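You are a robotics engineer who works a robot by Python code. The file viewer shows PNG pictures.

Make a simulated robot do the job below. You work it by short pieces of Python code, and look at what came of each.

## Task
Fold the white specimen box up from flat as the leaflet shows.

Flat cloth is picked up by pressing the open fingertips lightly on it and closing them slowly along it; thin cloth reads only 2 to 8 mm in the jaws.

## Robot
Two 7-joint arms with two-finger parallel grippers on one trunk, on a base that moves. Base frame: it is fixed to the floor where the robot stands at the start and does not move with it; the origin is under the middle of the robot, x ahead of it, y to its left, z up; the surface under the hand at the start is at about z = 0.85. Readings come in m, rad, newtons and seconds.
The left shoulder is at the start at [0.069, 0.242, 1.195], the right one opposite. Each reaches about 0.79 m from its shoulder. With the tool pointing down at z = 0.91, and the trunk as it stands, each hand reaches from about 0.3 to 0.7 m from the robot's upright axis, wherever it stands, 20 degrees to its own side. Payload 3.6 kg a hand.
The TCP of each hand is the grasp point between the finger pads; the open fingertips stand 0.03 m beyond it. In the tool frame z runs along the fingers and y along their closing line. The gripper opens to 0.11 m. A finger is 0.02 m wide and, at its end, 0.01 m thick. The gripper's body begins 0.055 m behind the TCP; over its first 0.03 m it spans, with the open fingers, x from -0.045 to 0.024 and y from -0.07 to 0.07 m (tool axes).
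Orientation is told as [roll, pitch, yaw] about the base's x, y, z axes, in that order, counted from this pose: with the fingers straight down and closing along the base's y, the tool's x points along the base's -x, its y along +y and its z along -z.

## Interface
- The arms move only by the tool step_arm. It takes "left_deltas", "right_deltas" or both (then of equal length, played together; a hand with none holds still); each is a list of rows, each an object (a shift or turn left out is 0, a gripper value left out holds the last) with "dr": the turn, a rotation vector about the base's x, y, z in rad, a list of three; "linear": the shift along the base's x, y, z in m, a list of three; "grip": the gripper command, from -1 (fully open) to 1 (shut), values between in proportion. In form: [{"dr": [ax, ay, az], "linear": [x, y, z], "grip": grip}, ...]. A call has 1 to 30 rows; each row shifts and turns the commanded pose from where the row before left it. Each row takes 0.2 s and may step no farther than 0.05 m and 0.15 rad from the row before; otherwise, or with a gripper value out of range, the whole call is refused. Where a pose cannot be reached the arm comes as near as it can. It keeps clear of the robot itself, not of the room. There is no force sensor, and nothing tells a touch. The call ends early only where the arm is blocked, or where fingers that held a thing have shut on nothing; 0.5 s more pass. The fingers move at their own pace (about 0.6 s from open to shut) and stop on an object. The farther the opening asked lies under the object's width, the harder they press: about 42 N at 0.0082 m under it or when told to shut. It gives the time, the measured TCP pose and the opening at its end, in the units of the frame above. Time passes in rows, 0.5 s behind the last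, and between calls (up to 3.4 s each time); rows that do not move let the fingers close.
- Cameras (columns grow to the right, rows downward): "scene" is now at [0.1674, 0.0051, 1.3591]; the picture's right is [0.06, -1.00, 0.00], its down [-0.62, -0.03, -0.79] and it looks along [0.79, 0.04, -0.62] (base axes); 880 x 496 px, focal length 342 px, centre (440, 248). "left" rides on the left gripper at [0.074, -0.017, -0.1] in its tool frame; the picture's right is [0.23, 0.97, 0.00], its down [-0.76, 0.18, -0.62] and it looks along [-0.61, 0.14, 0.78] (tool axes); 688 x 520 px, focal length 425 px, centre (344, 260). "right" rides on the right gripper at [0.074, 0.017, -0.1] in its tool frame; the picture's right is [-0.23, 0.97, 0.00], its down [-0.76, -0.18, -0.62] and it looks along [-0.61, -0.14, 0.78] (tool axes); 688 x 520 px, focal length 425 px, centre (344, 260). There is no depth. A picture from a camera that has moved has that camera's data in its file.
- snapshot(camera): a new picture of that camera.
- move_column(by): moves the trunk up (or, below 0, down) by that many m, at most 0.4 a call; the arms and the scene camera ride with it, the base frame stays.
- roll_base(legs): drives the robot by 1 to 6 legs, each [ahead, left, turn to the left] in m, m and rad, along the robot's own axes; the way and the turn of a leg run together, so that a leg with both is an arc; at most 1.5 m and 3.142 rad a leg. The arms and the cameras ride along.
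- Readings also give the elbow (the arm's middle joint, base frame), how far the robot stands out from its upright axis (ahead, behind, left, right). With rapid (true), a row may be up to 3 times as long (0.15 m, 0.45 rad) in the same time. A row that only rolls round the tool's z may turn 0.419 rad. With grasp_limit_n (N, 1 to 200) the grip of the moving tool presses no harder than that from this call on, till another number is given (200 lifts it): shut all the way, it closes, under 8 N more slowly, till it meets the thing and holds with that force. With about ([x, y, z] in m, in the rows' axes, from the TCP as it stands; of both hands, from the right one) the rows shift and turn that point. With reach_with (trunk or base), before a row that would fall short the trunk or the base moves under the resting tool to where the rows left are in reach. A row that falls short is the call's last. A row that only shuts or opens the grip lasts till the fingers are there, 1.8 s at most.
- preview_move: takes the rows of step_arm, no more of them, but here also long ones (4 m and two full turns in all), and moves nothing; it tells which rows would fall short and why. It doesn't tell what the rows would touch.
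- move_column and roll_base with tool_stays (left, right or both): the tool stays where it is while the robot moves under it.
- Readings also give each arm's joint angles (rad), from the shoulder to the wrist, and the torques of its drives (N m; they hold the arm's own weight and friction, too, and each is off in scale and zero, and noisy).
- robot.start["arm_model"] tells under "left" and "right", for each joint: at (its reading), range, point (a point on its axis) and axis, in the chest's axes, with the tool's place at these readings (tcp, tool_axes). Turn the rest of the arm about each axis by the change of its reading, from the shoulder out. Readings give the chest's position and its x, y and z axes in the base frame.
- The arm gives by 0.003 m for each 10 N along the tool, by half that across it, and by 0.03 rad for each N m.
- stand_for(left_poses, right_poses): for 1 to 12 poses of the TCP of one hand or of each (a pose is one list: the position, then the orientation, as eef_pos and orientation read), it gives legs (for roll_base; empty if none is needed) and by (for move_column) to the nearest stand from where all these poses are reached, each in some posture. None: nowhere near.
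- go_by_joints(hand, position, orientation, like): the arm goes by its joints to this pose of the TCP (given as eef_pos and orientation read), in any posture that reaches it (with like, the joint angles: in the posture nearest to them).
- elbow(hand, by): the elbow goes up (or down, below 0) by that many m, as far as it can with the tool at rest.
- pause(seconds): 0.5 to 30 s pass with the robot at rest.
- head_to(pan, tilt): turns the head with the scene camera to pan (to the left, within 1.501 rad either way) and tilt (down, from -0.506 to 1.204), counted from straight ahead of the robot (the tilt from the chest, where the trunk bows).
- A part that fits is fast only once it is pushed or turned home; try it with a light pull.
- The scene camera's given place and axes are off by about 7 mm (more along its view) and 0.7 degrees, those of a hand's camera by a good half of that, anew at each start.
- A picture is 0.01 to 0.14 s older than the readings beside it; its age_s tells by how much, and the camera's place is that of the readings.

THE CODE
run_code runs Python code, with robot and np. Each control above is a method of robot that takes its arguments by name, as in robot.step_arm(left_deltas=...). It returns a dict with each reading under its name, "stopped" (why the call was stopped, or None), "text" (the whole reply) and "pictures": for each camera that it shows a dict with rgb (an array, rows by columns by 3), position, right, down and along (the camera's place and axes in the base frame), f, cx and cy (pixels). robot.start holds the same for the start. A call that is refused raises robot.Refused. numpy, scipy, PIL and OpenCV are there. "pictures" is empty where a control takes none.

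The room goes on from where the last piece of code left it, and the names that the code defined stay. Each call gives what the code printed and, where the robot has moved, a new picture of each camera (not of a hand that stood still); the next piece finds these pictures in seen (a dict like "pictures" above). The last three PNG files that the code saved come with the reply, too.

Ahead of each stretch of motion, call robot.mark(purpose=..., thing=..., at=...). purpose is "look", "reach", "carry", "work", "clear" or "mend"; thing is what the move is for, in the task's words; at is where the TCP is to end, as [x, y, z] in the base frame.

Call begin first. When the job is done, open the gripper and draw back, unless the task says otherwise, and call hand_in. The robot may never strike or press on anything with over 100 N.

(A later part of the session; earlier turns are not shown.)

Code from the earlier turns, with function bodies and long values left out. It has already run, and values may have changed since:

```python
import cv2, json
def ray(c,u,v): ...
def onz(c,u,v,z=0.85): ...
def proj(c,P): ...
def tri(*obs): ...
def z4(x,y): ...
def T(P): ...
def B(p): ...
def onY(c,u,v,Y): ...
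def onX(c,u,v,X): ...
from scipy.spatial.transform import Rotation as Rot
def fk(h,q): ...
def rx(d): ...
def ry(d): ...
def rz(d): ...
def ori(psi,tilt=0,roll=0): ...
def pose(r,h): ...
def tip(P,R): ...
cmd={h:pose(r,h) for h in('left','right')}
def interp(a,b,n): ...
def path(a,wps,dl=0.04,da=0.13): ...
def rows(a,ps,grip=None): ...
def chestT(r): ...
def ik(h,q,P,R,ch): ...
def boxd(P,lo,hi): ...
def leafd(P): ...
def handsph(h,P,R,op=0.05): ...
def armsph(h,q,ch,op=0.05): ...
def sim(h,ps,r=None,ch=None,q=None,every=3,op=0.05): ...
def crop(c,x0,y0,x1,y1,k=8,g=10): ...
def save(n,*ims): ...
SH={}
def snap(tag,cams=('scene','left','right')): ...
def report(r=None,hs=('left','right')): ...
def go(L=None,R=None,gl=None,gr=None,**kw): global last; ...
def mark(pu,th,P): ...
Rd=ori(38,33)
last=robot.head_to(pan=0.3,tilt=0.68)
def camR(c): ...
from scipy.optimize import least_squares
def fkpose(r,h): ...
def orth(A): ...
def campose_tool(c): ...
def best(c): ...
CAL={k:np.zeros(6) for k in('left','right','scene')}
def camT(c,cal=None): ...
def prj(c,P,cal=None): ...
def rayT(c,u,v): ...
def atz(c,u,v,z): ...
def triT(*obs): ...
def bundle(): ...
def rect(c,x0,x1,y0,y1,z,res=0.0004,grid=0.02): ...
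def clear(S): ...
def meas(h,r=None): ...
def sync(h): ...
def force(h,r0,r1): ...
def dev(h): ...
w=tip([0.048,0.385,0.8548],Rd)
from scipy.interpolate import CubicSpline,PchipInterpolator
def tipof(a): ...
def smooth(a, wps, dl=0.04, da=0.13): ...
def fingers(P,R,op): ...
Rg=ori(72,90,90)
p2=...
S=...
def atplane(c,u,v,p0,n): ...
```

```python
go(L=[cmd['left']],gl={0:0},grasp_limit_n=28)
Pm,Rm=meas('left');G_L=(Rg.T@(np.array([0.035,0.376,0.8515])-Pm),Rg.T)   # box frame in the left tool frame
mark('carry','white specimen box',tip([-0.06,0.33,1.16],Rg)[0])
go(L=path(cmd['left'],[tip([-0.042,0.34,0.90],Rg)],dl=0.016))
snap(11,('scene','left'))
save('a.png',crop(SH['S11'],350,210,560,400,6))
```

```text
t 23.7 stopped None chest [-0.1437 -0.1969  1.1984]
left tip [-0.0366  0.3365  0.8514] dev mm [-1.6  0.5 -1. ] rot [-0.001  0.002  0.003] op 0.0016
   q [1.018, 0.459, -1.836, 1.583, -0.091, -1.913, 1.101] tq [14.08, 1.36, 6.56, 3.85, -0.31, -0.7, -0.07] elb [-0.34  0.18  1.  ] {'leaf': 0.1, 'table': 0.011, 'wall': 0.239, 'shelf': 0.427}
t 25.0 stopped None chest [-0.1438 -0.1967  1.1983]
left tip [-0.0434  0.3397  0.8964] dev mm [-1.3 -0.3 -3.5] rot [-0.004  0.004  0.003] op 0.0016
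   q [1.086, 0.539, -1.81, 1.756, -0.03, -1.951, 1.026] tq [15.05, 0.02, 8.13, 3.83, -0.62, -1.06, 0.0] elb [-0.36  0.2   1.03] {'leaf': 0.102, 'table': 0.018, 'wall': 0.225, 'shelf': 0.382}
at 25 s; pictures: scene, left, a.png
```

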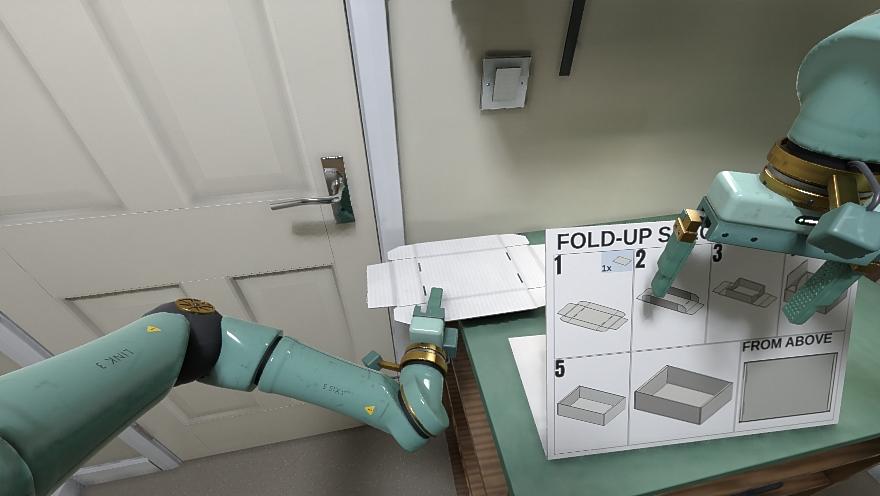

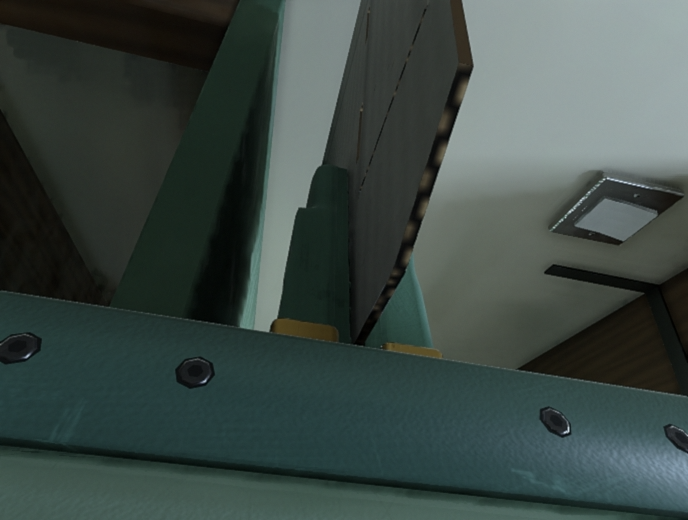

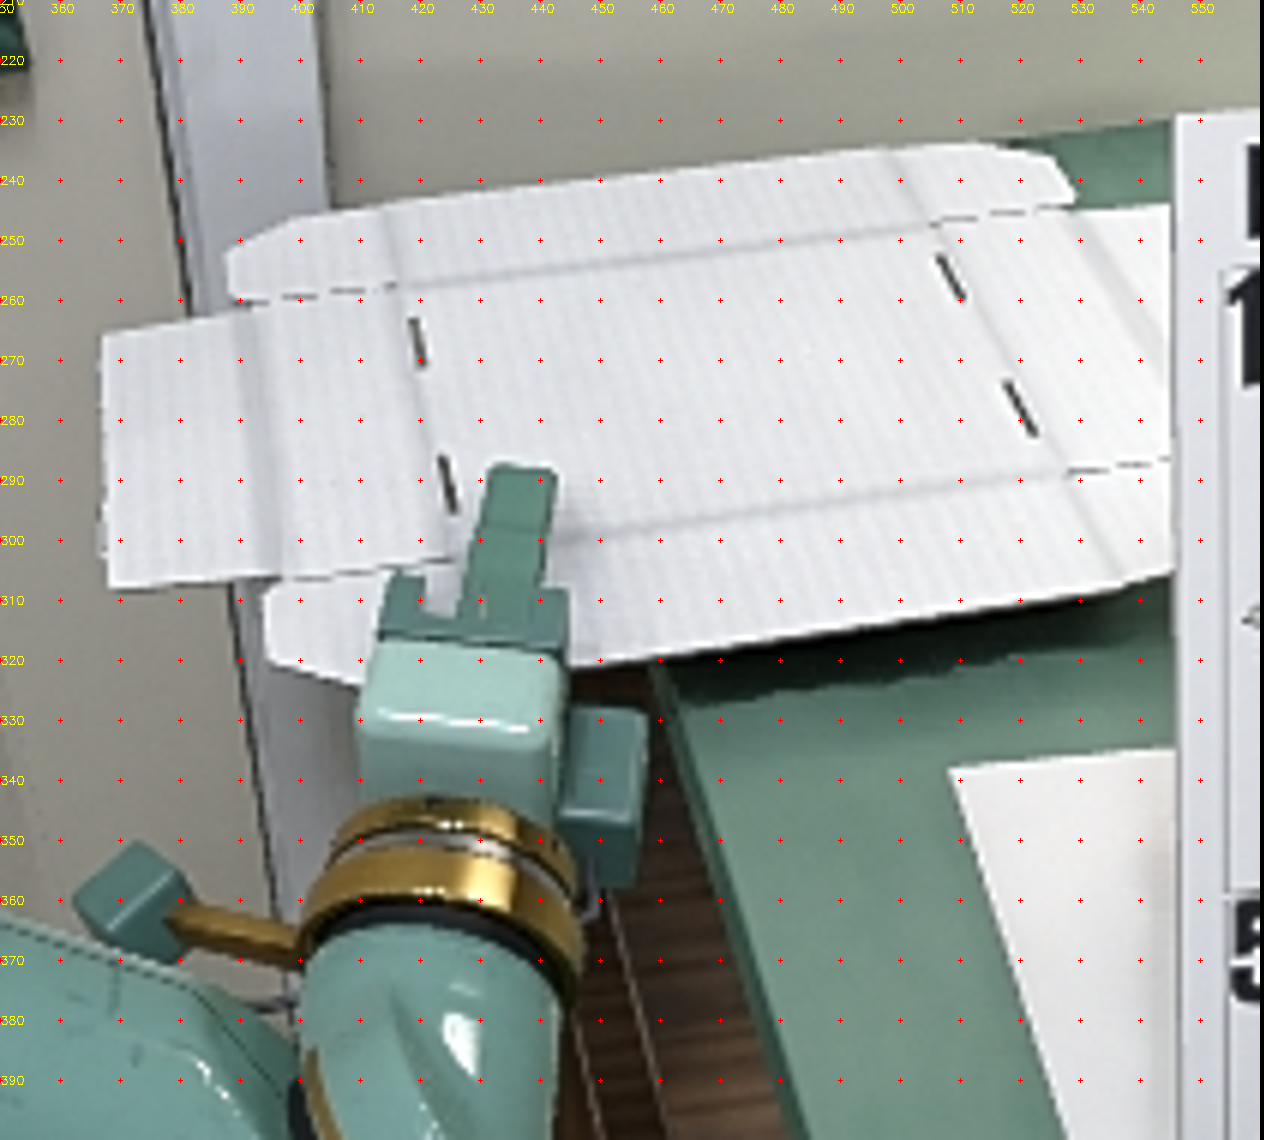

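```python
def standT(r=None):
    x,y,h=(r or last)['robot x, y, heading'];P=T([x,y,0]);return np.array([P[0],P[1],np.degrees(h)+61.9])
def remap(ps,stand):
    s=standT();Q=rz(s[2]-stand[2]);return [(Q@(a[0]-[stand[0],stand[1],0])+[s[0],s[1],0],Q@a[1]) for a in ps]
def Lfor(c,Rb):  # left tool pose that puts the box frame at c,Rb
    R=Rb@G_L[1].T;return (np.array(c)-R@G_L[0],R)
def pv(L=None,R=None):
    a={}
    if L:a['left_deltas']=rows(cmd['left'],L)
    if R:a['right_deltas']=rows(cmd['right'],R)
    return robot.preview_move(**a)['text']
print(standT())
up=tip([-0.05,0.32,1.17],Rg)
for stand in([0.79,-0.40,90],[0.79,-0.44,90],[0.84,-0.40,98]):
    Ls=[Lfor([0.77,-0.02,0.95],rz(-40)),Lfor([0.77,-0.02,0.95],rz(-40)),Lfor([0.745,0.028,0.852],rz(0)),Lfor([0.745,0.028,0.852],rz(0)),tip([0.68,-0.034,0.87],ori(0,18)),tip([0.68,-0.034,0.87],ori(0,18)),tip([0.61,0.11,0.86],ori(0,18)),tip([0.61,0.03,0.86],ori(0,33)),tip([0.68,0.06,0.86],ori(0,0))]
    e=np.array([0.77,-0.02,0.95])
    Rs=[tip(e+rz(-40)@[-.02,0.11,-0.03],ori(50,-32)),tip(e+rz(-40)@[-.02,0.04,0.03],ori(50,-32)),tip([0.80,0.04,0.93],ori(0,-25)),tip([0.785,0.04,0.856],ori(0,-25)),tip([0.785,0.04,0.856],ori(0,-25)),tip([0.94,0.04,0.83],ori(0,-35)),tip([0.785,0.04,0.856],ori(0,-25)),tip([0.86,-0.03,0.9],ori(0,-20)),tip([0.785,0.06,0.856],ori(0,-25))]
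    print(stand,pv([up]+remap(Ls,stand),[cmd['right']]+remap(Rs,stand)))
stand=[0.79,-0.42,90]
s=standT();Q=rz(stand[2]-s[2]);c,A=chestT(last);fw=lambda a:(Q@(a[0]-[s[0],s[1],0])+[stand[0],stand[1],0],Q@a[1]);ch=fw((c,A))
q=sim('left',path(cmd['left'],[up]),every=4)
print(tipof(fw(up)),tipof(fw(cmd['right'])))
sim('left',path(fw(up),Ls),ch=ch,q=q,every=5)
sim('right',path(fw(cmd['right']),Rs),ch=ch,every=5)
```

```text
[-0.1704 -0.2438 61.6135]
[0.79, -0.4, 90] every row is in reach
[0.79, -0.44, 90] every row is in reach
[0.84, -0.4, 98] every row is in reach
0 [ 1.13  0.58 -1.77  1.89  0.03 -1.99  0.96] err 0.0000 elb [-0.37  0.2   1.04] {'leaf': 0.1, 'table': 0.032, 'wall': 0.218, 'shelf': 0.343}
4 [ 1.29  0.66 -1.51  2.25  0.36 -2.17  0.71] err 0.0000 elb [-0.38  0.23  1.09] {'leaf': 0.098, 'table': 0.179, 'wall': 0.203, 'shelf': 0.204}
6 [ 1.37  0.64 -1.32  2.33  0.6  -2.27  0.61] err 0.0000 elb [-0.37  0.24  1.11] {'leaf': 0.099, 'table': 0.256, 'wall': 0.199, 'shelf': 0.146}
[0.6279 0.1332 1.17  ] [0.9649 0.0577 1.0798]
0 [ 1.39  0.74 -1.44  2.4   0.48 -2.09  0.6 ] err 0.0000 elb [ 0.36 -0.11  1.12] {'leaf': 0.164, 'table': 0.23, 'wall': 0.488, 'shelf': 0.312}
5 [ 1.39  1.08 -1.93  2.43 -0.5  -1.12  0.64] err 0.0001 elb [ 0.29 -0.19  1.13] {'leaf': 0.101, 'table': 0.122, 'wall': 0.527, 'shelf': 0.407}
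10 [ 1.33  1.09 -2.1   2.15 -1.56 -0.74  1.32] err 0.0000 elb [ 0.28 -0.2   1.12] {'leaf': 0.052, 'table': 0.044, 'wall': 0.512, 'shelf': 0.48}
15 [ 0.78  0.85 -1.87  2.07 -0.9  -1.41  0.85] err 0.0000 elb [ 0.33 -0.22  1.01] {'leaf': 0.111, 'table': 0.072, 'wall': 0.606, 'shelf': 0.57}
20 [ 0.77  0.86 -1.74  2.26 -0.36 -1.42  0.62] err 0.0000 elb [ 0.33 -0.22  1.01] {'leaf': 0.133, 'table': 0.081, 'wall': 0.588, 'shelf': 0.551}
25 [ 1.05  0.89 -1.59  2.4   0.7  -1.41  0.39] err 0.0001 elb [ 0.32 -0.18  1.06] {'leaf': 0.136, 'table': 0.088, 'wall': 0.538, 'shelf': 0.488}
30 [ 1.34  0.82 -1.55  2.14  1.7  -1.41  0.14] err 0.0000 elb [ 0.34 -0.13  1.11] {'leaf': 0.12, 'table': 0.094, 'wall': 0.494, 'shelf': 0.373}
35 [ 1.36  0.77 -1.48  1.67  1.92 -1.43 -0.32] err 0.0000 elb [ 0.35 -0.12  1.11] {'leaf': 0.001, 'table': 0.086, 'wall': 0.379, 'shelf': 0.291}
40 [ 1.25  0.92 -1.42  1.85  1.91 -1.27 -0.4 ] err 0.0001 elb [ 0.32 -0.16  1.11] {'leaf': 0.024, 'table': 0.074, 'wall': 0.424, 'shelf': 0.333}
44 [ 1.5   0.49 -1.66  1.68  1.87 -1.69  0.15] err 0.0000 elb [ 0.43 -0.07  1.13] {'leaf': 0.099, 'table': 0.094, 'wall': 0.4, 'shelf': 0.3}
0 [ 2.03  0.63 -1.76  1.72 -1.83  1.88 -2.58] err 0.0000 elb [ 1.19 -0.09  1.28] {'leaf': 0.4, 'table': 0.29, 'wall': 0.159, 'shelf': 0.188}
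5 [ 1.65  0.36 -1.66  1.26 -1.65  1.77 -2.24] err 0.0000 elb [ 1.11 -0.04  1.17] {'leaf': 0.319, 'table': 0.148, 'wall': 0.236, 'shelf': 0.193}
10 [ 1.62  0.36 -1.55  1.49 -1.64  1.63 -1.73] err 0.0000 elb [ 1.11 -0.04  1.17] {'leaf': 0.273, 'table': 0.173, 'wall': 0.236, 'shelf': 0.213}
15 [ 1.53  0.51 -1.53  1.77 -1.91  1.35 -0.86] err 0.0000 elb [ 1.16 -0.06  1.14] {'leaf': 0.281, 'table': 0.144, 'wall': 0.192, 'shelf': 0.271}
20 [ 1.35  0.56 -1.58  1.75 -2.04  1.16 -0.74] err 0.0000 elb [ 1.17 -0.08  1.1 ] {'leaf': 0.299, 'table': 0.062, 'wall': 0.177, 'shelf': 0.337}
25 [ 1.25  0.84 -1.53  1.78 -1.82  1.04 -1.05] err 0.0000 elb [ 1.24 -0.14  1.09] {'leaf': 0.408, 'table': 0.098, 'wall': 0.106, 'shelf': 0.357}
30 [ 1.42  0.55 -1.62  1.86 -2.1   1.24 -0.6 ] err 0.0000 elb [ 1.17 -0.07  1.11] {'leaf': 0.288, 'table': 0.083, 'wall': 0.182, 'shelf': 0.337}
35 [ 1.42  0.51 -1.61  1.76 -2.06  1.23 -0.67] err 0.0000 elb [ 1.16 -0.07  1.11] {'leaf': 0.278, 'table': 0.078, 'wall': 0.193, 'shelf': 0.324}
36 [ 1.4   0.43 -1.6   1.62 -2.02  1.2  -0.74] err 0.0000 elb [ 1.13 -0.06  1.1 ] {'leaf': 0.26, 'table': 0.065, 'wall': 0.215, 'shelf': 0.317}
at 25 s; pictures: scene
```

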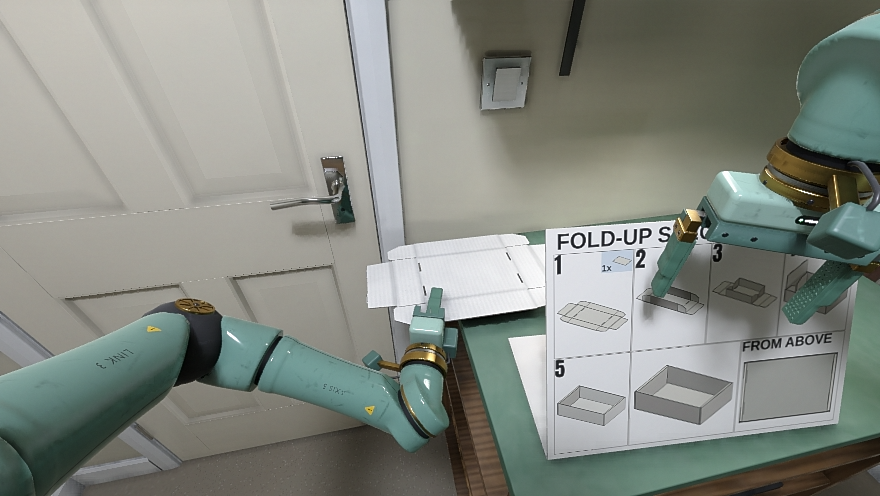

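```python
up=tip([-0.05,0.33,1.18],Rg)
go(L=path(cmd['left'],[up],dl=0.035))
```

```text
t 27.4 stopped None chest [-0.1439 -0.1966  1.1987]
left tip [-0.053   0.3305  1.1765] dev mm [-3.   0.4 -3.4] rot [-0.004  0.004  0.003] op 0.0017
   q [1.415, 0.663, -1.337, 2.314, 0.623, -2.236, 0.6] tq [15.92, 0.16, 9.11, 1.99, -0.71, -0.5, -0.04] elb [-0.38  0.24  1.13] {'leaf': 0.102, 'table': 0.262, 'wall': 0.201, 'shelf': 0.136}
at 27 s; pictures: scene, left
```

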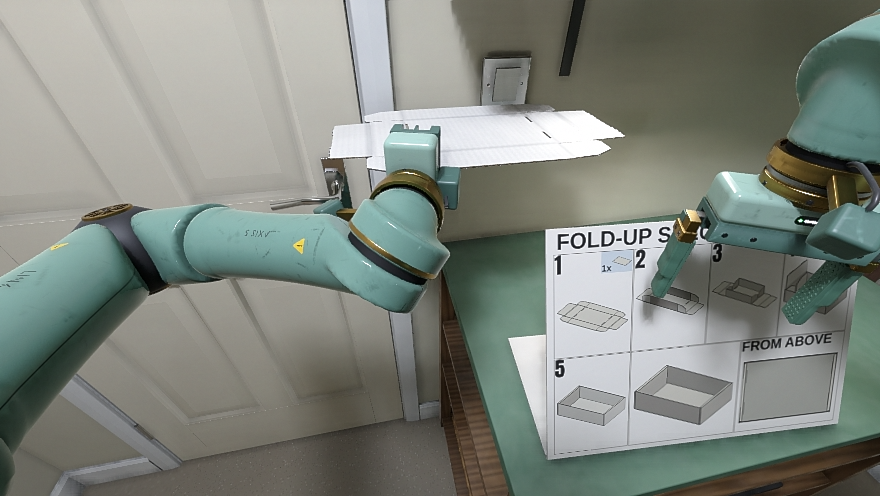

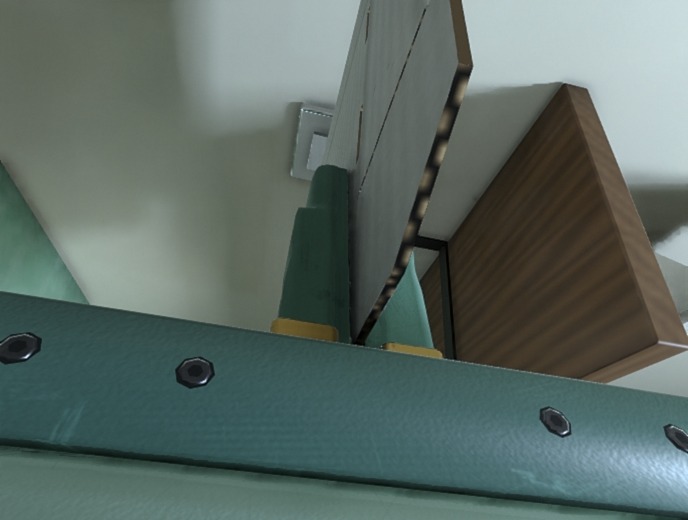

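```python
def leg(a,b):
    d=(rz(-a[2])@[b[0]-a[0],b[1]-a[1],0])[:2];t=np.radians(b[2]-a[2])
    if abs(t)>1e-6: d=np.linalg.solve(np.array([[np.sin(t),np.cos(t)-1],[1-np.cos(t),np.sin(t)]])/t,d)
    return [float(d[0]),float(d[1]),float(t)]
s0=standT();s1=[-0.09,-0.49,90];s2=[0.80,-0.425,90]
legs=[leg(s0,s1),leg(s1,s2)];print(legs)
ch=chestT(last);S=np.vstack([armsph(h,last[h+'_joint angles'],ch,0.11)[0] for h in('left','right')]+[fingers(*cmd['right'],0.11)])
mn=1
for a,b in((s0,s1),(s1,s2)):
    for t in np.linspace(0,1,12):
        s=np.array(a)*(1-t)+np.array(b)*t;S_=S.copy();S_[:,:3]=(S[:,:3]-[s0[0],s0[1],0])@rz(s[2]-s0[2]).T+[s[0],s[1],0];mn=min(mn,*clear(S_).values())
print(mn);assert mn>0.04
mark('carry','white specimen box',[0.63,0.12,1.18])
last=robot.roll_base(legs=legs);print(last['text'],standT())
last=robot.head_to(pan=0.08,tilt=0.95)
sync('left');sync('right');report()
snap(12)
```

```text
[[-0.22125365119229803, -0.1397493722695702, 0.49543751981040657], [0.0650000000000002, -0.89, 0.0]]
0.03732183508874334
Traceback (most recent call last):
  File "code21", line 13, in <module>
    print(mn);assert mn>0.04
                     ^^^^^^^
AssertionError
at 27 s; pictures: none, as the robot has not moved
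```

```python
for a,b in((s0,s1),(s1,s2)):
    for t in np.linspace(0,1,8):
        s=np.array(a)*(1-t)+np.array(b)*t;S_=S.copy();S_[:,:3]=(S[:,:3]-[s0[0],s0[1],0])@rz(s[2]-s0[2]).T+[s[0],s[1],0];print(s,{k:round(float(v),3) for k,v in clear(S_).items()})
```

```text
[-0.1704 -0.2438 61.6135] {'leaf': 0.037, 'table': 0.23, 'wall': 0.201, 'shelf': 0.128}
[-0.1589 -0.2789 65.6687] {'leaf': 0.05, 'table': 0.23, 'wall': 0.253, 'shelf': 0.155}
[-0.1474 -0.3141 69.7239] {'leaf': 0.064, 'table': 0.23, 'wall': 0.299, 'shelf': 0.185}
[-0.1359 -0.3493 73.7792] {'leaf': 0.08, 'table': 0.23, 'wall': 0.333, 'shelf': 0.198}
[-0.1245 -0.3845 77.8344] {'leaf': 0.098, 'table': 0.23, 'wall': 0.37, 'shelf': 0.213}
[-0.113  -0.4196 81.8896] {'leaf': 0.118, 'table': 0.23, 'wall': 0.409, 'shelf': 0.229}
[-0.1015 -0.4548 85.9448] {'leaf': 0.138, 'table': 0.23, 'wall': 0.448, 'shelf': 0.249}
[-0.09 -0.49 90.  ] {'leaf': 0.155, 'table': 0.23, 'wall': 0.471, 'shelf': 0.27}
[-0.09 -0.49 90.  ] {'leaf': 0.155, 'table': 0.23, 'wall': 0.471, 'shelf': 0.27}
[ 0.0371 -0.4807 90.    ] {'leaf': 0.137, 'table': 0.23, 'wall': 0.462, 'shelf': 0.261}
[ 0.1643 -0.4714 90.    ] {'leaf': 0.12, 'table': 0.23, 'wall': 0.453, 'shelf': 0.252}
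[ 0.2914 -0.4621 90.    ] {'leaf': 0.112, 'table': 0.23, 'wall': 0.443, 'shelf': 0.242}
[ 0.4186 -0.4529 90.    ] {'leaf': 0.107, 'table': 0.23, 'wall': 0.434, 'shelf': 0.233}
[ 0.5457 -0.4436 90.    ] {'leaf': 0.108, 'table': 0.23, 'wall': 0.389, 'shelf': 0.224}
[ 0.6729 -0.4343 90.    ] {'leaf': 0.106, 'table': 0.23, 'wall': 0.262, 'shelf': 0.215}
[ 0.8   -0.425 90.   ] {'leaf': 0.17, 'table': 0.232, 'wall': 0.134, 'shelf': 0.205}
at 27 s; pictures: none, as the robot has not moved
```

```python
mark('carry','white specimen box',[0.63,0.12,1.18])
last=robot.roll_base(legs=legs);print(last['stopped'],standT())
last=robot.head_to(pan=0.08,tilt=0.95)
sync('left');sync('right');report()
snap(12)
save('a.png',rect(SH['S12'],0.4,0.95,-0.1,0.35,0.85,0.0005))
```

```text
None [ 0.8104 -0.408  91.2354]
t 35.2 stopped None chest [ 0.8084 -0.353   1.198 ]
left tip [0.6326 0.151  1.1765] dev mm [-0.2 -0.1  0.3] rot [0.    0.001 0.   ] op 0.0017
   q [1.417, 0.663, -1.337, 2.313, 0.623, -2.234, 0.6] tq [16.18, 0.41, 9.25, 1.79, -0.58, -0.72, -0.05] elb [ 0.39 -0.09  1.13] {'leaf': 0.166, 'table': 0.228, 'wall': 0.451, 'shelf': 0.266}
right tip [0.9766 0.0729 1.0813] dev mm [-0.6 -0.3  0.4] rot [-0.002  0.     0.   ] op 0.1101
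   q [2.115, 0.681, -1.772, 1.782, -1.864, 1.906, -2.686] tq [12.99, -1.02, 9.31, -2.4, -0.09, 0.01, -0.07] elb [ 1.22 -0.08  1.29] {'leaf': 0.415, 'table': 0.317, 'wall': 0.131, 'shelf': 0.185}
at 35 s; pictures: scene, right, left, a.png
```

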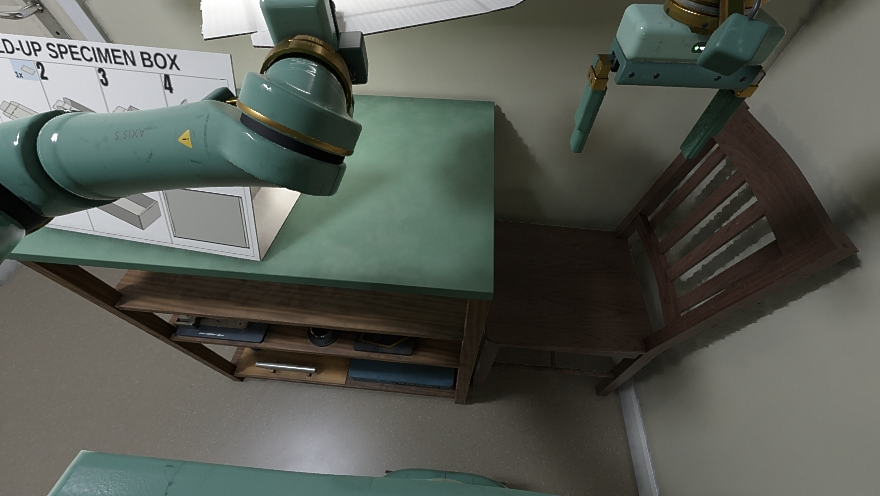

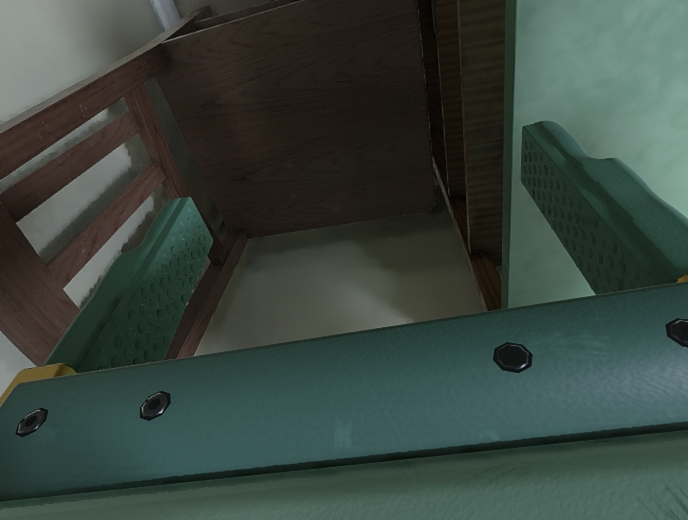

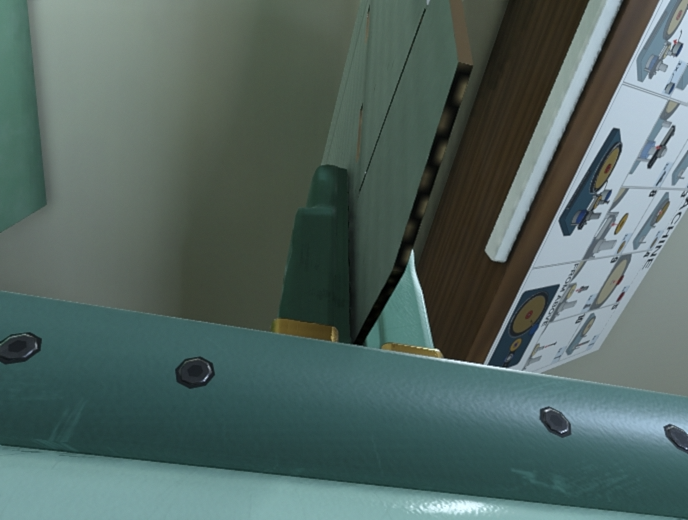

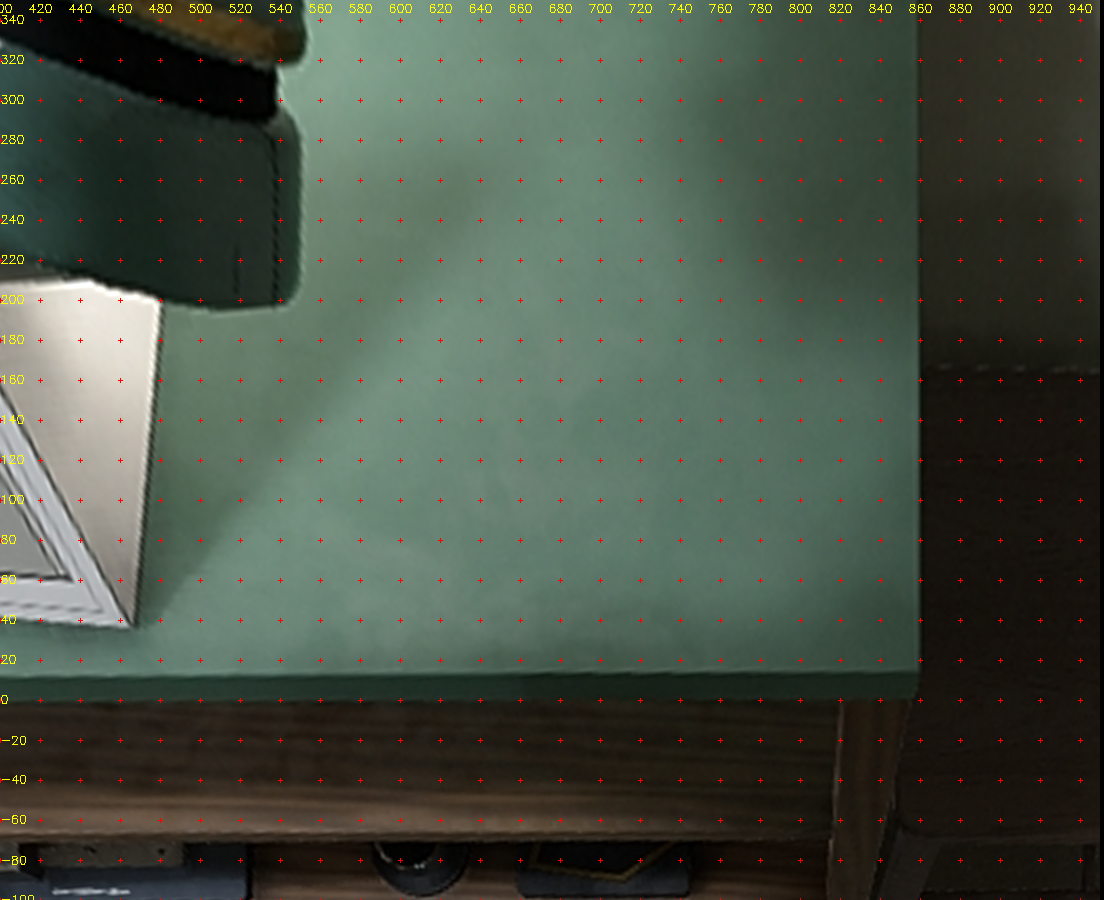

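```python
_l0=np.array([0.04,0.06,0.85]);_lu=np.array([0.475,0.028,0.85])-_l0;_lv=np.array([0.014,0.152,0.27])
def clear(S):
    P=S[:,:3];r_=S[:,3]
    return dict(leaf=(leafd(P)-r_).min(),table=(boxd(P,[-0.008,0.005,0],[0.865,0.55,0.85])-r_).min(),wall=(1.35-P[:,0]-r_).min(),shelf=(boxd(P,[0.0,.325,1.335],[1.3,.56,1.7])-r_).min())
HL,HW,HH,EU,OH,TS,IH=0.096,0.0618,0.048,0.0945,0.049,0.0052,0.046
def panels(a):
    g=lambda k:a.get(k,0);out={'floor':np.array([[-HL,-HW,0],[HL,-HW,0],[HL,HW,0],[-HL,HW,0]])}
    for sv,n in((1,'b'),(-1,'f')):
        t=np.radians(g(n));up_=np.array([0,sv*np.cos(t),np.sin(t)]);inn=np.array([0,-sv*np.sin(t),np.cos(t)]);o=np.array([0,sv*HW,0]);u=np.array([1.,0,0])
        out[n]=np.array([o-EU*u,o+EU*u,o+EU*u+HH*up_,o-EU*u+HH*up_])
        for su,m in((1,'r'),(-1,'l')):
            e=np.radians(g(n+m));d=su*u*np.cos(e)+inn*np.sin(e)
            out[n+m]=np.array([o+su*EU*u+d*x+up_*y for x,y in((0,.002),(.054,.002),(.058,.006),(.058,.030),(.033,.0445),(0,.0465))])
    for su,m in((1,'r'),(-1,'l')):
        o=np.array([su*HL,0,0]);t=0;v=np.array([0,1.,0])
        for k,ln,w0,w1 in(('1',OH,.063,.063),('2',TS,.060,.060),('3',IH,.060,.057)):
            t+=np.radians(g(m+k));o2=o+ln*np.array([su*np.cos(t),0,np.sin(t)]);out[m+k]=np.array([o-w0*v,o+w0*v,o2+w1*v,o2-w1*v]);o=o2
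        for sv in(1,-1): out['s'+m+str(sv)]=np.array([[su*.091,sv*.02,0],[su*.0944,sv*.02,0],[su*.0944,sv*.0455,0],[su*.091,sv*.0455,0]])
    return out
def cloud(bx,a,keys=None):
    P=[]
    for k,pl in panels(a).items():
        if k[0]=='s' or (keys and k not in keys):continue
        c=pl.mean(0);E=np.vstack([np.linspace(x,y,max(2,int(np.linalg.norm(y-x)/0.004))) for x,y in zip(pl,np.roll(pl,-1,0))])
        P+=[c+(E-c)*s for s in(1,.8,.6,.4,.2)]
    return bx[0]+np.vstack(P)@bx[1].T
from scipy.spatial import cKDTree
def gap(bx,a,h,ps,op,keys=None,fing=True):
    S=np.vstack([handsph(h,*ps[:2],op)]+([fingers(*ps[:2],op)] if fing else []));return round(float((cKDTree(cloud(bx,a,keys)).query(S[:,:3])[0]-S[:,3]).min()),3)
def hh(a,b,ol=0.05,or_=0.05):
    A=np.vstack([handsph('left',*a[:2],ol),fingers(*a[:2],ol)]);Bq=np.vstack([handsph('right',*b[:2],or_),fingers(*b[:2],or_)])
    return round(float((np.linalg.norm(A[:,None,:3]-Bq[None,:,:3],axis=2)-A[:,None,3]-Bq[None,:,3]).min()),3)
def boxL(a): return (a[0]+a[1]@G_L[0],a[1]@G_L[1])
def inb(bx,p,R,*dl): return tip(bx[0]+bx[1]@np.array(p,float),bx[1]@R)+tuple(dl)
def over(c,bx,a,win=None,k=2):
    c=SH[c] if isinstance(c,str) else c
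    if win is None: win=(0,0,c['rgb'].shape[1],c['rgb'].shape[0])
    im=crop(c,*win,k,g=50 if k<4 else 20);o,Rc=camT(c)
    for n,pl in panels(a).items():
        E=np.vstack([np.linspace(x,y,max(2,int(np.linalg.norm(y-x)/0.002))) for x,y in zip(pl,np.roll(pl,-1,0))]);E=bx[0]+E@bx[1].T;E=E[((E-o)@Rc)[:,2]>0.01]
        for u,v in (prj(c,E)-win[:2])*k:
            if 0<=u<im.shape[1] and 0<=v<im.shape[0]: cv2.circle(im,(int(u),int(v)),1,(255,0,255),-1)
    return im
BX=(np.array([0.775,0.0,0.94]),rz(-40))
be=np.radians(32);dF=np.array([-np.sin(be),-np.cos(be)]);nF=np.array([-np.cos(be),np.sin(be)])
def wallpt(th,s=0.012,u=-0.015):
    t=np.radians(th);e=np.array([np.cos(t),np.sin(t)]);o=np.array([HW,0])+0.001*np.array([e[1],-e[0]])
    c=o+HH*e+s*dF if th<58 else o+(HH-s)*e
    return np.r_[u,c-0.01*nF]
RW=ori(90,-32)
pl=smooth(cmd['left'],[Lfor([0.74,0.12,1.03],rz(3)),Lfor(*BX)])
pre=inb(BX,wallpt(0)+[0,0.03,0.012],RW)
pr=[cmd['right']]*6+smooth(cmd['right'],[inb(BX,wallpt(0)+[0.03,0.06,0.08],ori(103,-22)),pre])
n=max(len(pl),len(pr));pl+=[pl[-1]]*(n-len(pl))
print([gap(boxL(a),{},'right',b,0.11 if i<6 else 0.05) for i,(a,b) in enumerate(zip(pl,pr))],[round(leafd(cloud(boxL(a),{})).min(),3) for a in pl])
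sim('left',pl);sim('right',pr);print(pv(pl,pr))
```

```text
[0.067, 0.049, 0.028, 0.046, 0.068, 0.088, 0.097, 0.102, 0.103, 0.098, 0.076, 0.049, 0.024] [np.float64(0.017), np.float64(0.019), np.float64(0.039), np.float64(0.055), np.float64(0.07), np.float64(0.08), np.float64(0.086), np.float64(0.091), np.float64(0.099), np.float64(0.108), np.float64(0.108), np.float64(0.108), np.float64(0.108)]
0 [ 1.38  0.73 -1.47  2.39  0.45 -2.1   0.63] err 0.0001 elb [ 0.37 -0.1   1.12] {'leaf': 0.166, 'table': 0.219, 'wall': 0.619, 'shelf': 0.307}
3 [ 1.33  0.89 -1.89  2.43 -0.16 -1.66  0.7 ] err 0.0000 elb [ 0.34 -0.14  1.11] {'leaf': 0.133, 'table': 0.12, 'wall': 0.657, 'shelf': 0.401}
6 [ 1.41  1.01 -2.18  2.3  -0.81 -1.15  0.9 ] err 0.0001 elb [ 0.31 -0.17  1.12] {'leaf': 0.088, 'table': 0.063, 'wall': 0.678, 'shelf': 0.452}
9 [ 1.52  1.01 -2.35  2.09 -1.51 -0.9   1.43] err 0.0000 elb [ 0.31 -0.17  1.14] {'leaf': 0.047, 'table': 0.031, 'wall': 0.704, 'shelf': 0.469}
12 [ 1.52  1.01 -2.35  2.09 -1.51 -0.9   1.43] err 0.0000 elb [ 0.31 -0.17  1.14] {'leaf': 0.047, 'table': 0.031, 'wall': 0.704, 'shelf': 0.469}
0 [ 2.12  0.68 -1.77  1.78 -1.86  1.91 -2.69] err 0.0000 elb [ 1.22 -0.08  1.29] {'leaf': 0.43, 'table': 0.319, 'wall': 0.071, 'shelf': 0.186}
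3 [ 2.12  0.68 -1.77  1.78 -1.86  1.91 -2.69] err 0.0000 elb [ 1.22 -0.08  1.29] {'leaf': 0.43, 'table': 0.319, 'wall': 0.071, 'shelf': 0.186}
6 [ 2.07  0.6  -1.77  1.63 -1.82  1.93 -2.67] err 0.0000 elb [ 1.2  -0.07  1.29] {'leaf': 0.416, 'table': 0.306, 'wall': 0.093, 'shelf': 0.154}
9 [ 1.88  0.38 -1.76  1.22 -1.71  1.96 -2.57] err 0.0000 elb [ 1.13 -0.03  1.24] {'leaf': 0.367, 'table': 0.239, 'wall': 0.156, 'shelf': 0.108}
12 [ 1.62  0.28 -1.67  1.   -1.6   1.83 -2.33] err 0.0000 elb [ 1.1  -0.02  1.16] {'leaf': 0.331, 'table': 0.135, 'wall': 0.189, 'shelf': 0.175}
every row is in reach
at 35 s; pictures: scene
```

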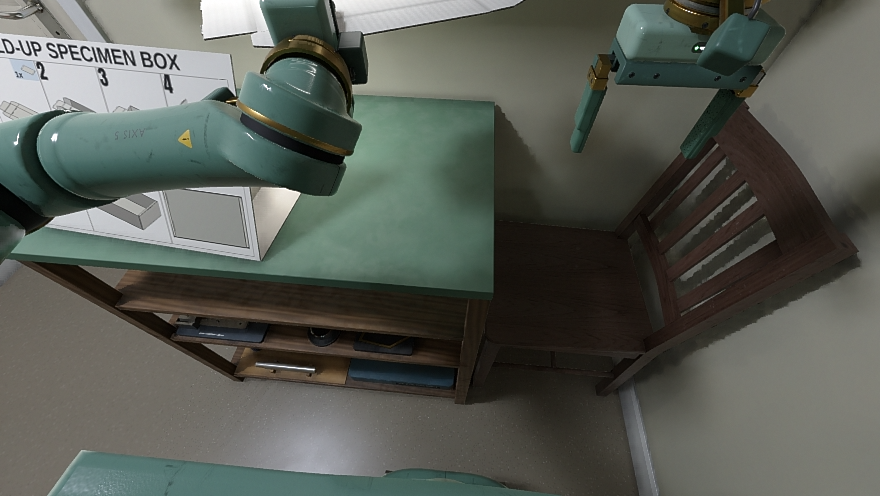

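```python
BX=(np.array([0.785,-0.005,0.945]),rz(-40))
pl=smooth(cmd['left'],[Lfor([0.722,0.205,1.16],rz(27)),Lfor([0.745,0.14,1.03],rz(10)),Lfor(*BX)])
pre=inb(BX,wallpt(0)+[0,0.03,0.012],RW)
pr=[cmd['right']]*7+smooth(cmd['right'],[inb(BX,wallpt(0)+[0.03,0.06,0.08],ori(103,-22)),pre])
n=max(len(pl),len(pr));pl+=[pl[-1]]*(n-len(pl))
g1=[gap(boxL(a),{},'right',b,0.11 if i<7 else 0.05) for i,(a,b) in enumerate(zip(pl,pr))];g2=[round(float(leafd(cloud(boxL(a),{})).min()),3) for a in pl]
print(g1,g2);assert min(g1)>0.02 and min(g2)>0.03
mark('carry','white specimen box',pl[-1][0])
go(L=pl,R=pr,gr={7:0.05});dev('left');dev('right')
snap(13)
bx=boxL(meas('left'))
save('a.png',over('S13',bx,{},(250,120,650,400),4));save('b.png',over('R13',bx,{}))
```

```text
[0.059, 0.043, 0.039, 0.029, 0.052, 0.071, 0.088, 0.096, 0.096, 0.094, 0.088, 0.076, 0.049, 0.024] [0.054, 0.044, 0.042, 0.052, 0.063, 0.074, 0.082, 0.088, 0.092, 0.098, 0.107, 0.118, 0.118, 0.118]
t 38.5 stopped None chest [ 0.8083 -0.3532  1.1985]
left tip [0.7061 0.0093 0.9449] dev mm [ 1.4 -1.  -0.5] rot [0.005 0.    0.007] op 0.0016
   q [1.388, 1.045, -2.178, 2.124, -1.525, -0.792, 1.328] tq [11.22, 1.47, 7.41, 5.26, -0.13, -1.17, -0.08] elb [ 0.31 -0.18  1.12] {'leaf': 0.061, 'table': 0.039, 'wall': 0.692, 'shelf': 0.473}
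right tip [0.863  0.1122 0.9427] dev mm [-1.8 -1.   2.1] rot [-0.003  0.     0.004] op 0.0498
   q [1.63, 0.316, -1.667, 1.052, -1.595, 1.829, -2.32] tq [15.98, 0.34, 8.26, 0.25, 0.25, 0.3, -0.07] elb [ 1.11 -0.02  1.17] {'leaf': 0.34, 'table': 0.141, 'wall': 0.177, 'shelf': 0.172}
   left best tip [0.7065 0.009  0.9453] dev [ 1.8 -1.3 -0.1]
   right best tip [0.8634 0.1131 0.9421] dev [-1.4 -0.2  1.5]
at 38 s; pictures: scene, right, left, a.png, b.png
```

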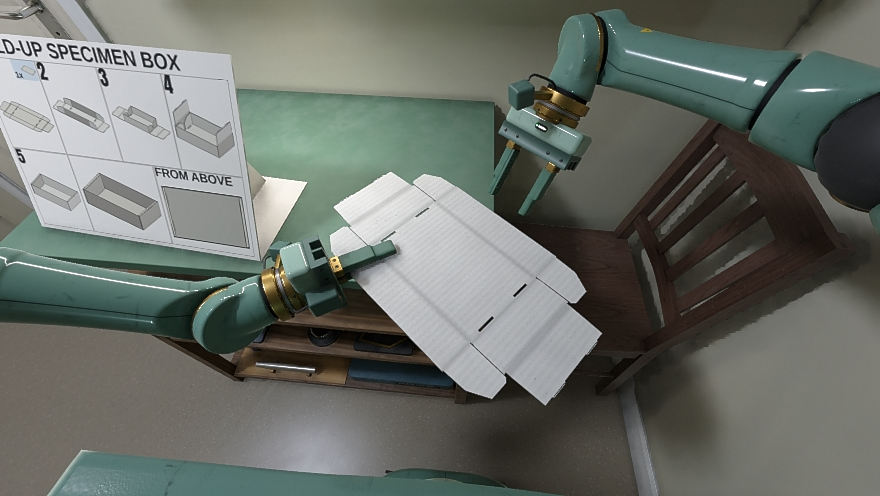

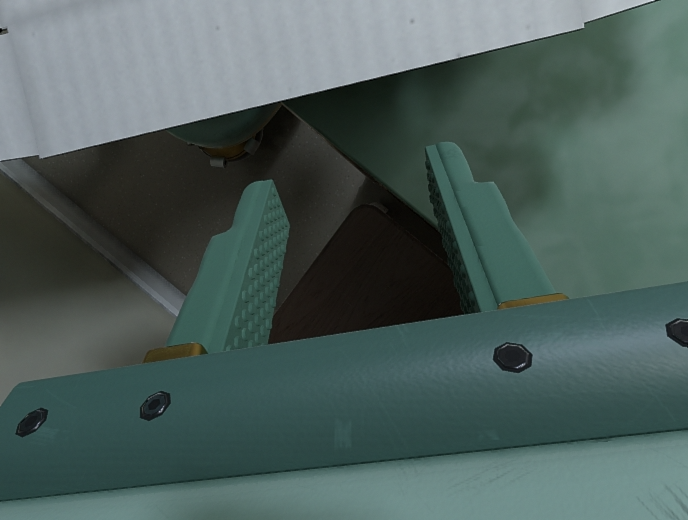

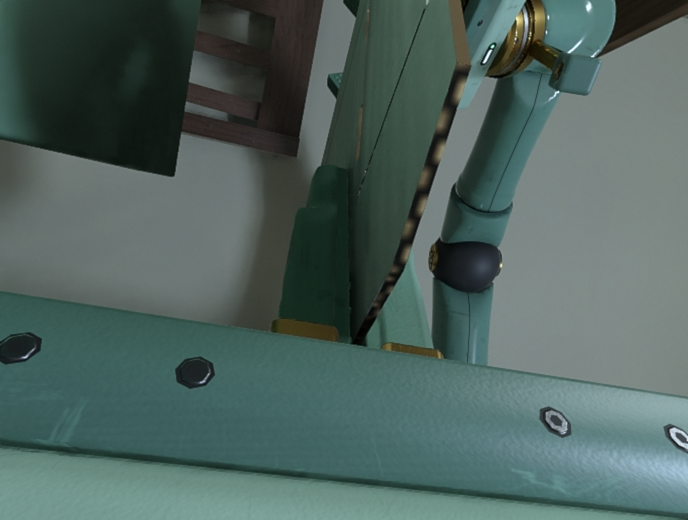

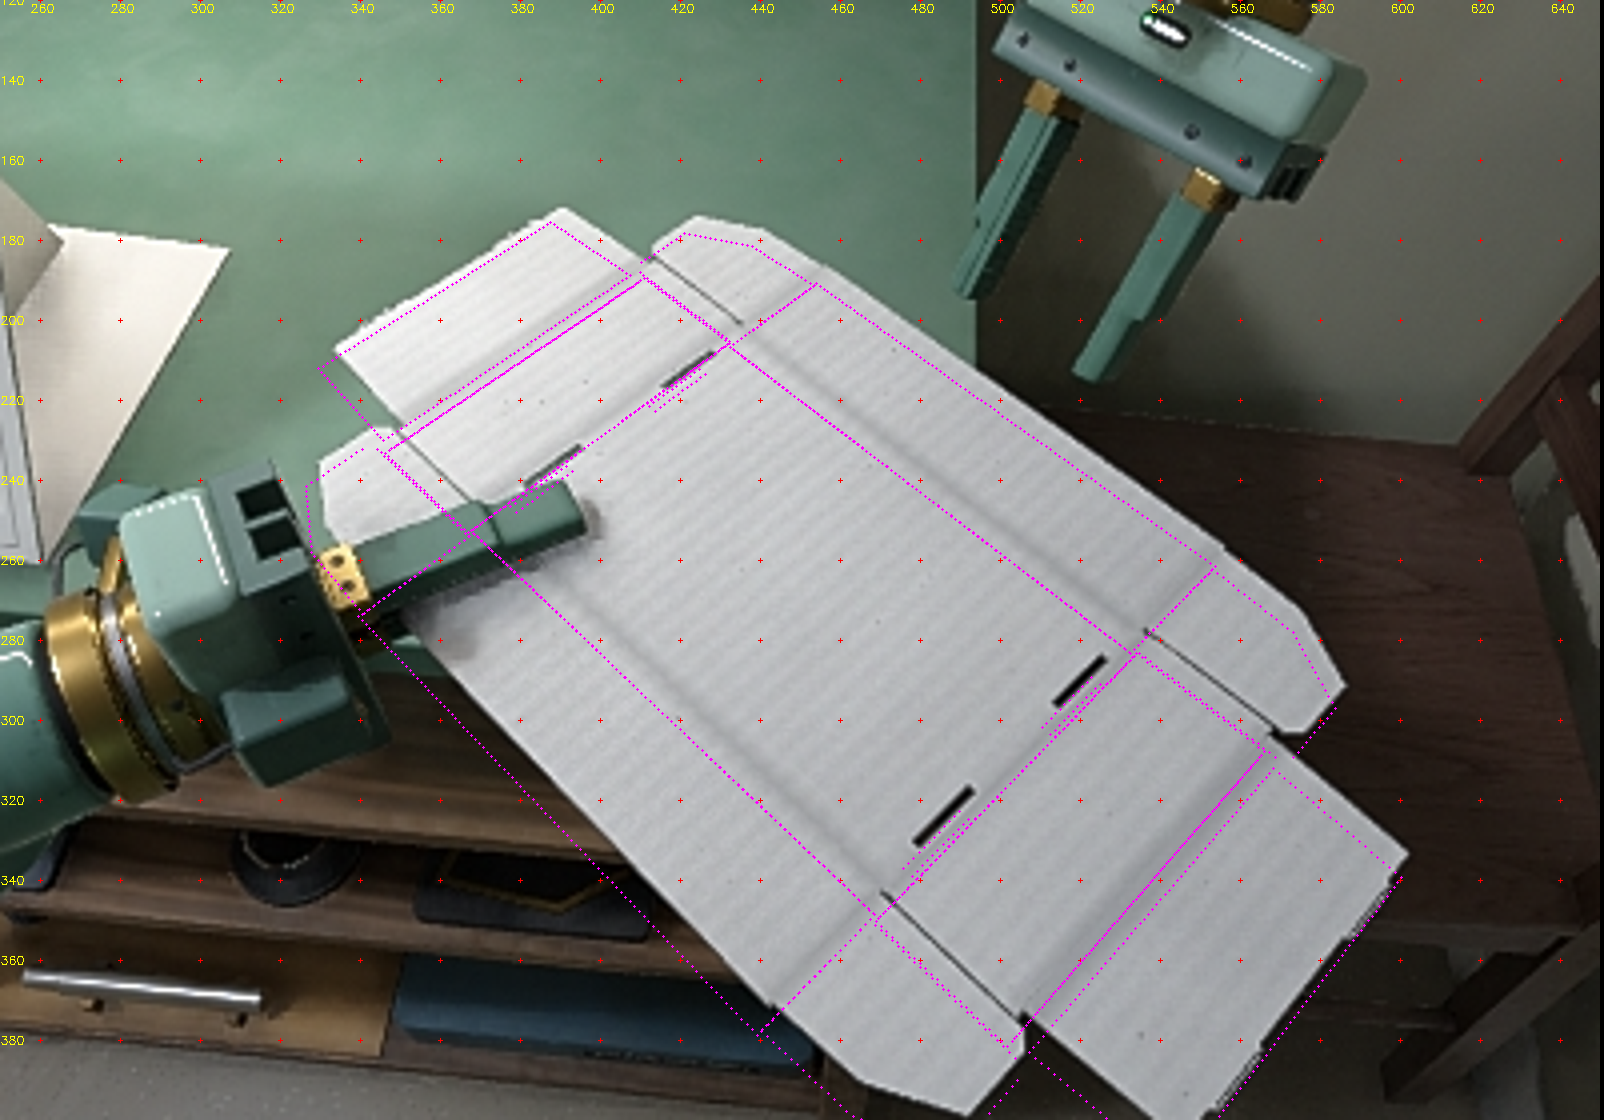

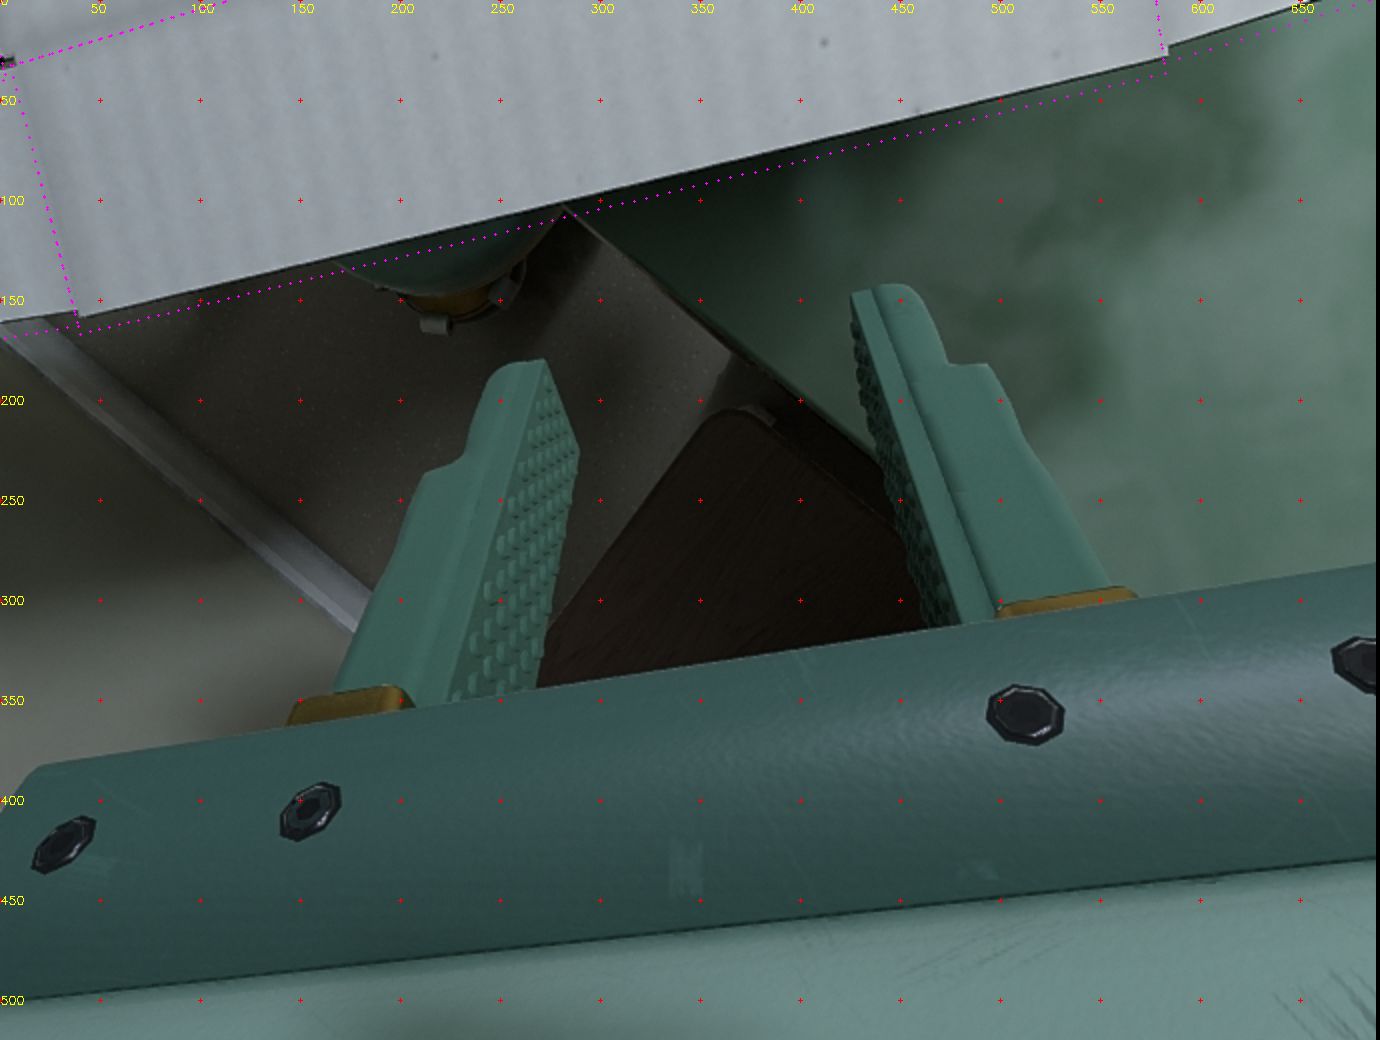

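```python
save('a.png',crop(SH['S13'],0,40,270,265,6,g=1000))
bx=boxL(best(SH['L13']))
G_L=(G_L[0]+G_L[1]@np.array([0,-0.001,0]),G_L[1]);bx=boxL(best(SH['L13']))
KP=[('S13',bx[0]+bx[1]@np.array([a,b,0.0005]),u,v) for a,b,u,v in((-.0945,.0625,435.5,201),(.0945,.0625,536,277.3),(.0945,-.0625,470.5,343),(-.0925,.0328,422,212.3),(.0925,.0328,520,290.3),(.0925,-.0328,486,324.2),(.196,.057,602,333.5),(-.196,.057,390.5,172),(-.196,-.057,333.3,207.3))]
KP+=[('S10',np.array([0.035-.0925,0.376+b,0.852]),u,v) for b,u,v in((.0328,424.6,284.5),(-.0328,429.6,308.7))]
P,R=best(SH['R13']);KP+=[('S13',P+R@np.array([.01,y,.03]),u,v) for y,u,v in((.026,492.5,194.5),(-.026,518,212.5))]
def calscene():
    f=lambda x:np.r_[np.concatenate([(prj(SH[k],P,{'scene':x})-[u,v])/0.8 for k,P,u,v in KP]),x/np.array([.004,.004,.007,.01,.01,.01])]
    s=least_squares(f,np.zeros(6),x_scale=0.001);CAL['scene']=s.x;print(s.x,np.round(s.fun,1))
calscene()
print('table corner',atz(SH['S12'],493.5,293.5,0.85),atz(SH['R13'],282,104,0.85),atz(SH['R13'],436,226,0.85))
save('b.png',rect(SH['S12'],0.4,0.95,-0.05,0.25,0.85,0.0004))
```

```text
[-0.0005  0.0091 -0.0013  0.0028 -0.0079 -0.003 ] [ 0.1  1.  -0.5  0.3  0.1 -0.5  0.2  0.5  0.3  0.4  0.2  0.5  1.3  0.1  0.3 -0.8 -0.6 -0.   0.3 -1.3  0.4 -1.7 -1.8  0.8 -0.6  0.6 -0.1  2.3 -0.2  0.3 -0.8
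 -0.3]
table corner [0.8551 0.0044 0.85  ] [0.8553 0.0429 0.85  ] [0.8533 0.1519 0.85  ]
at 38 s; pictures: a.png, b.png
```

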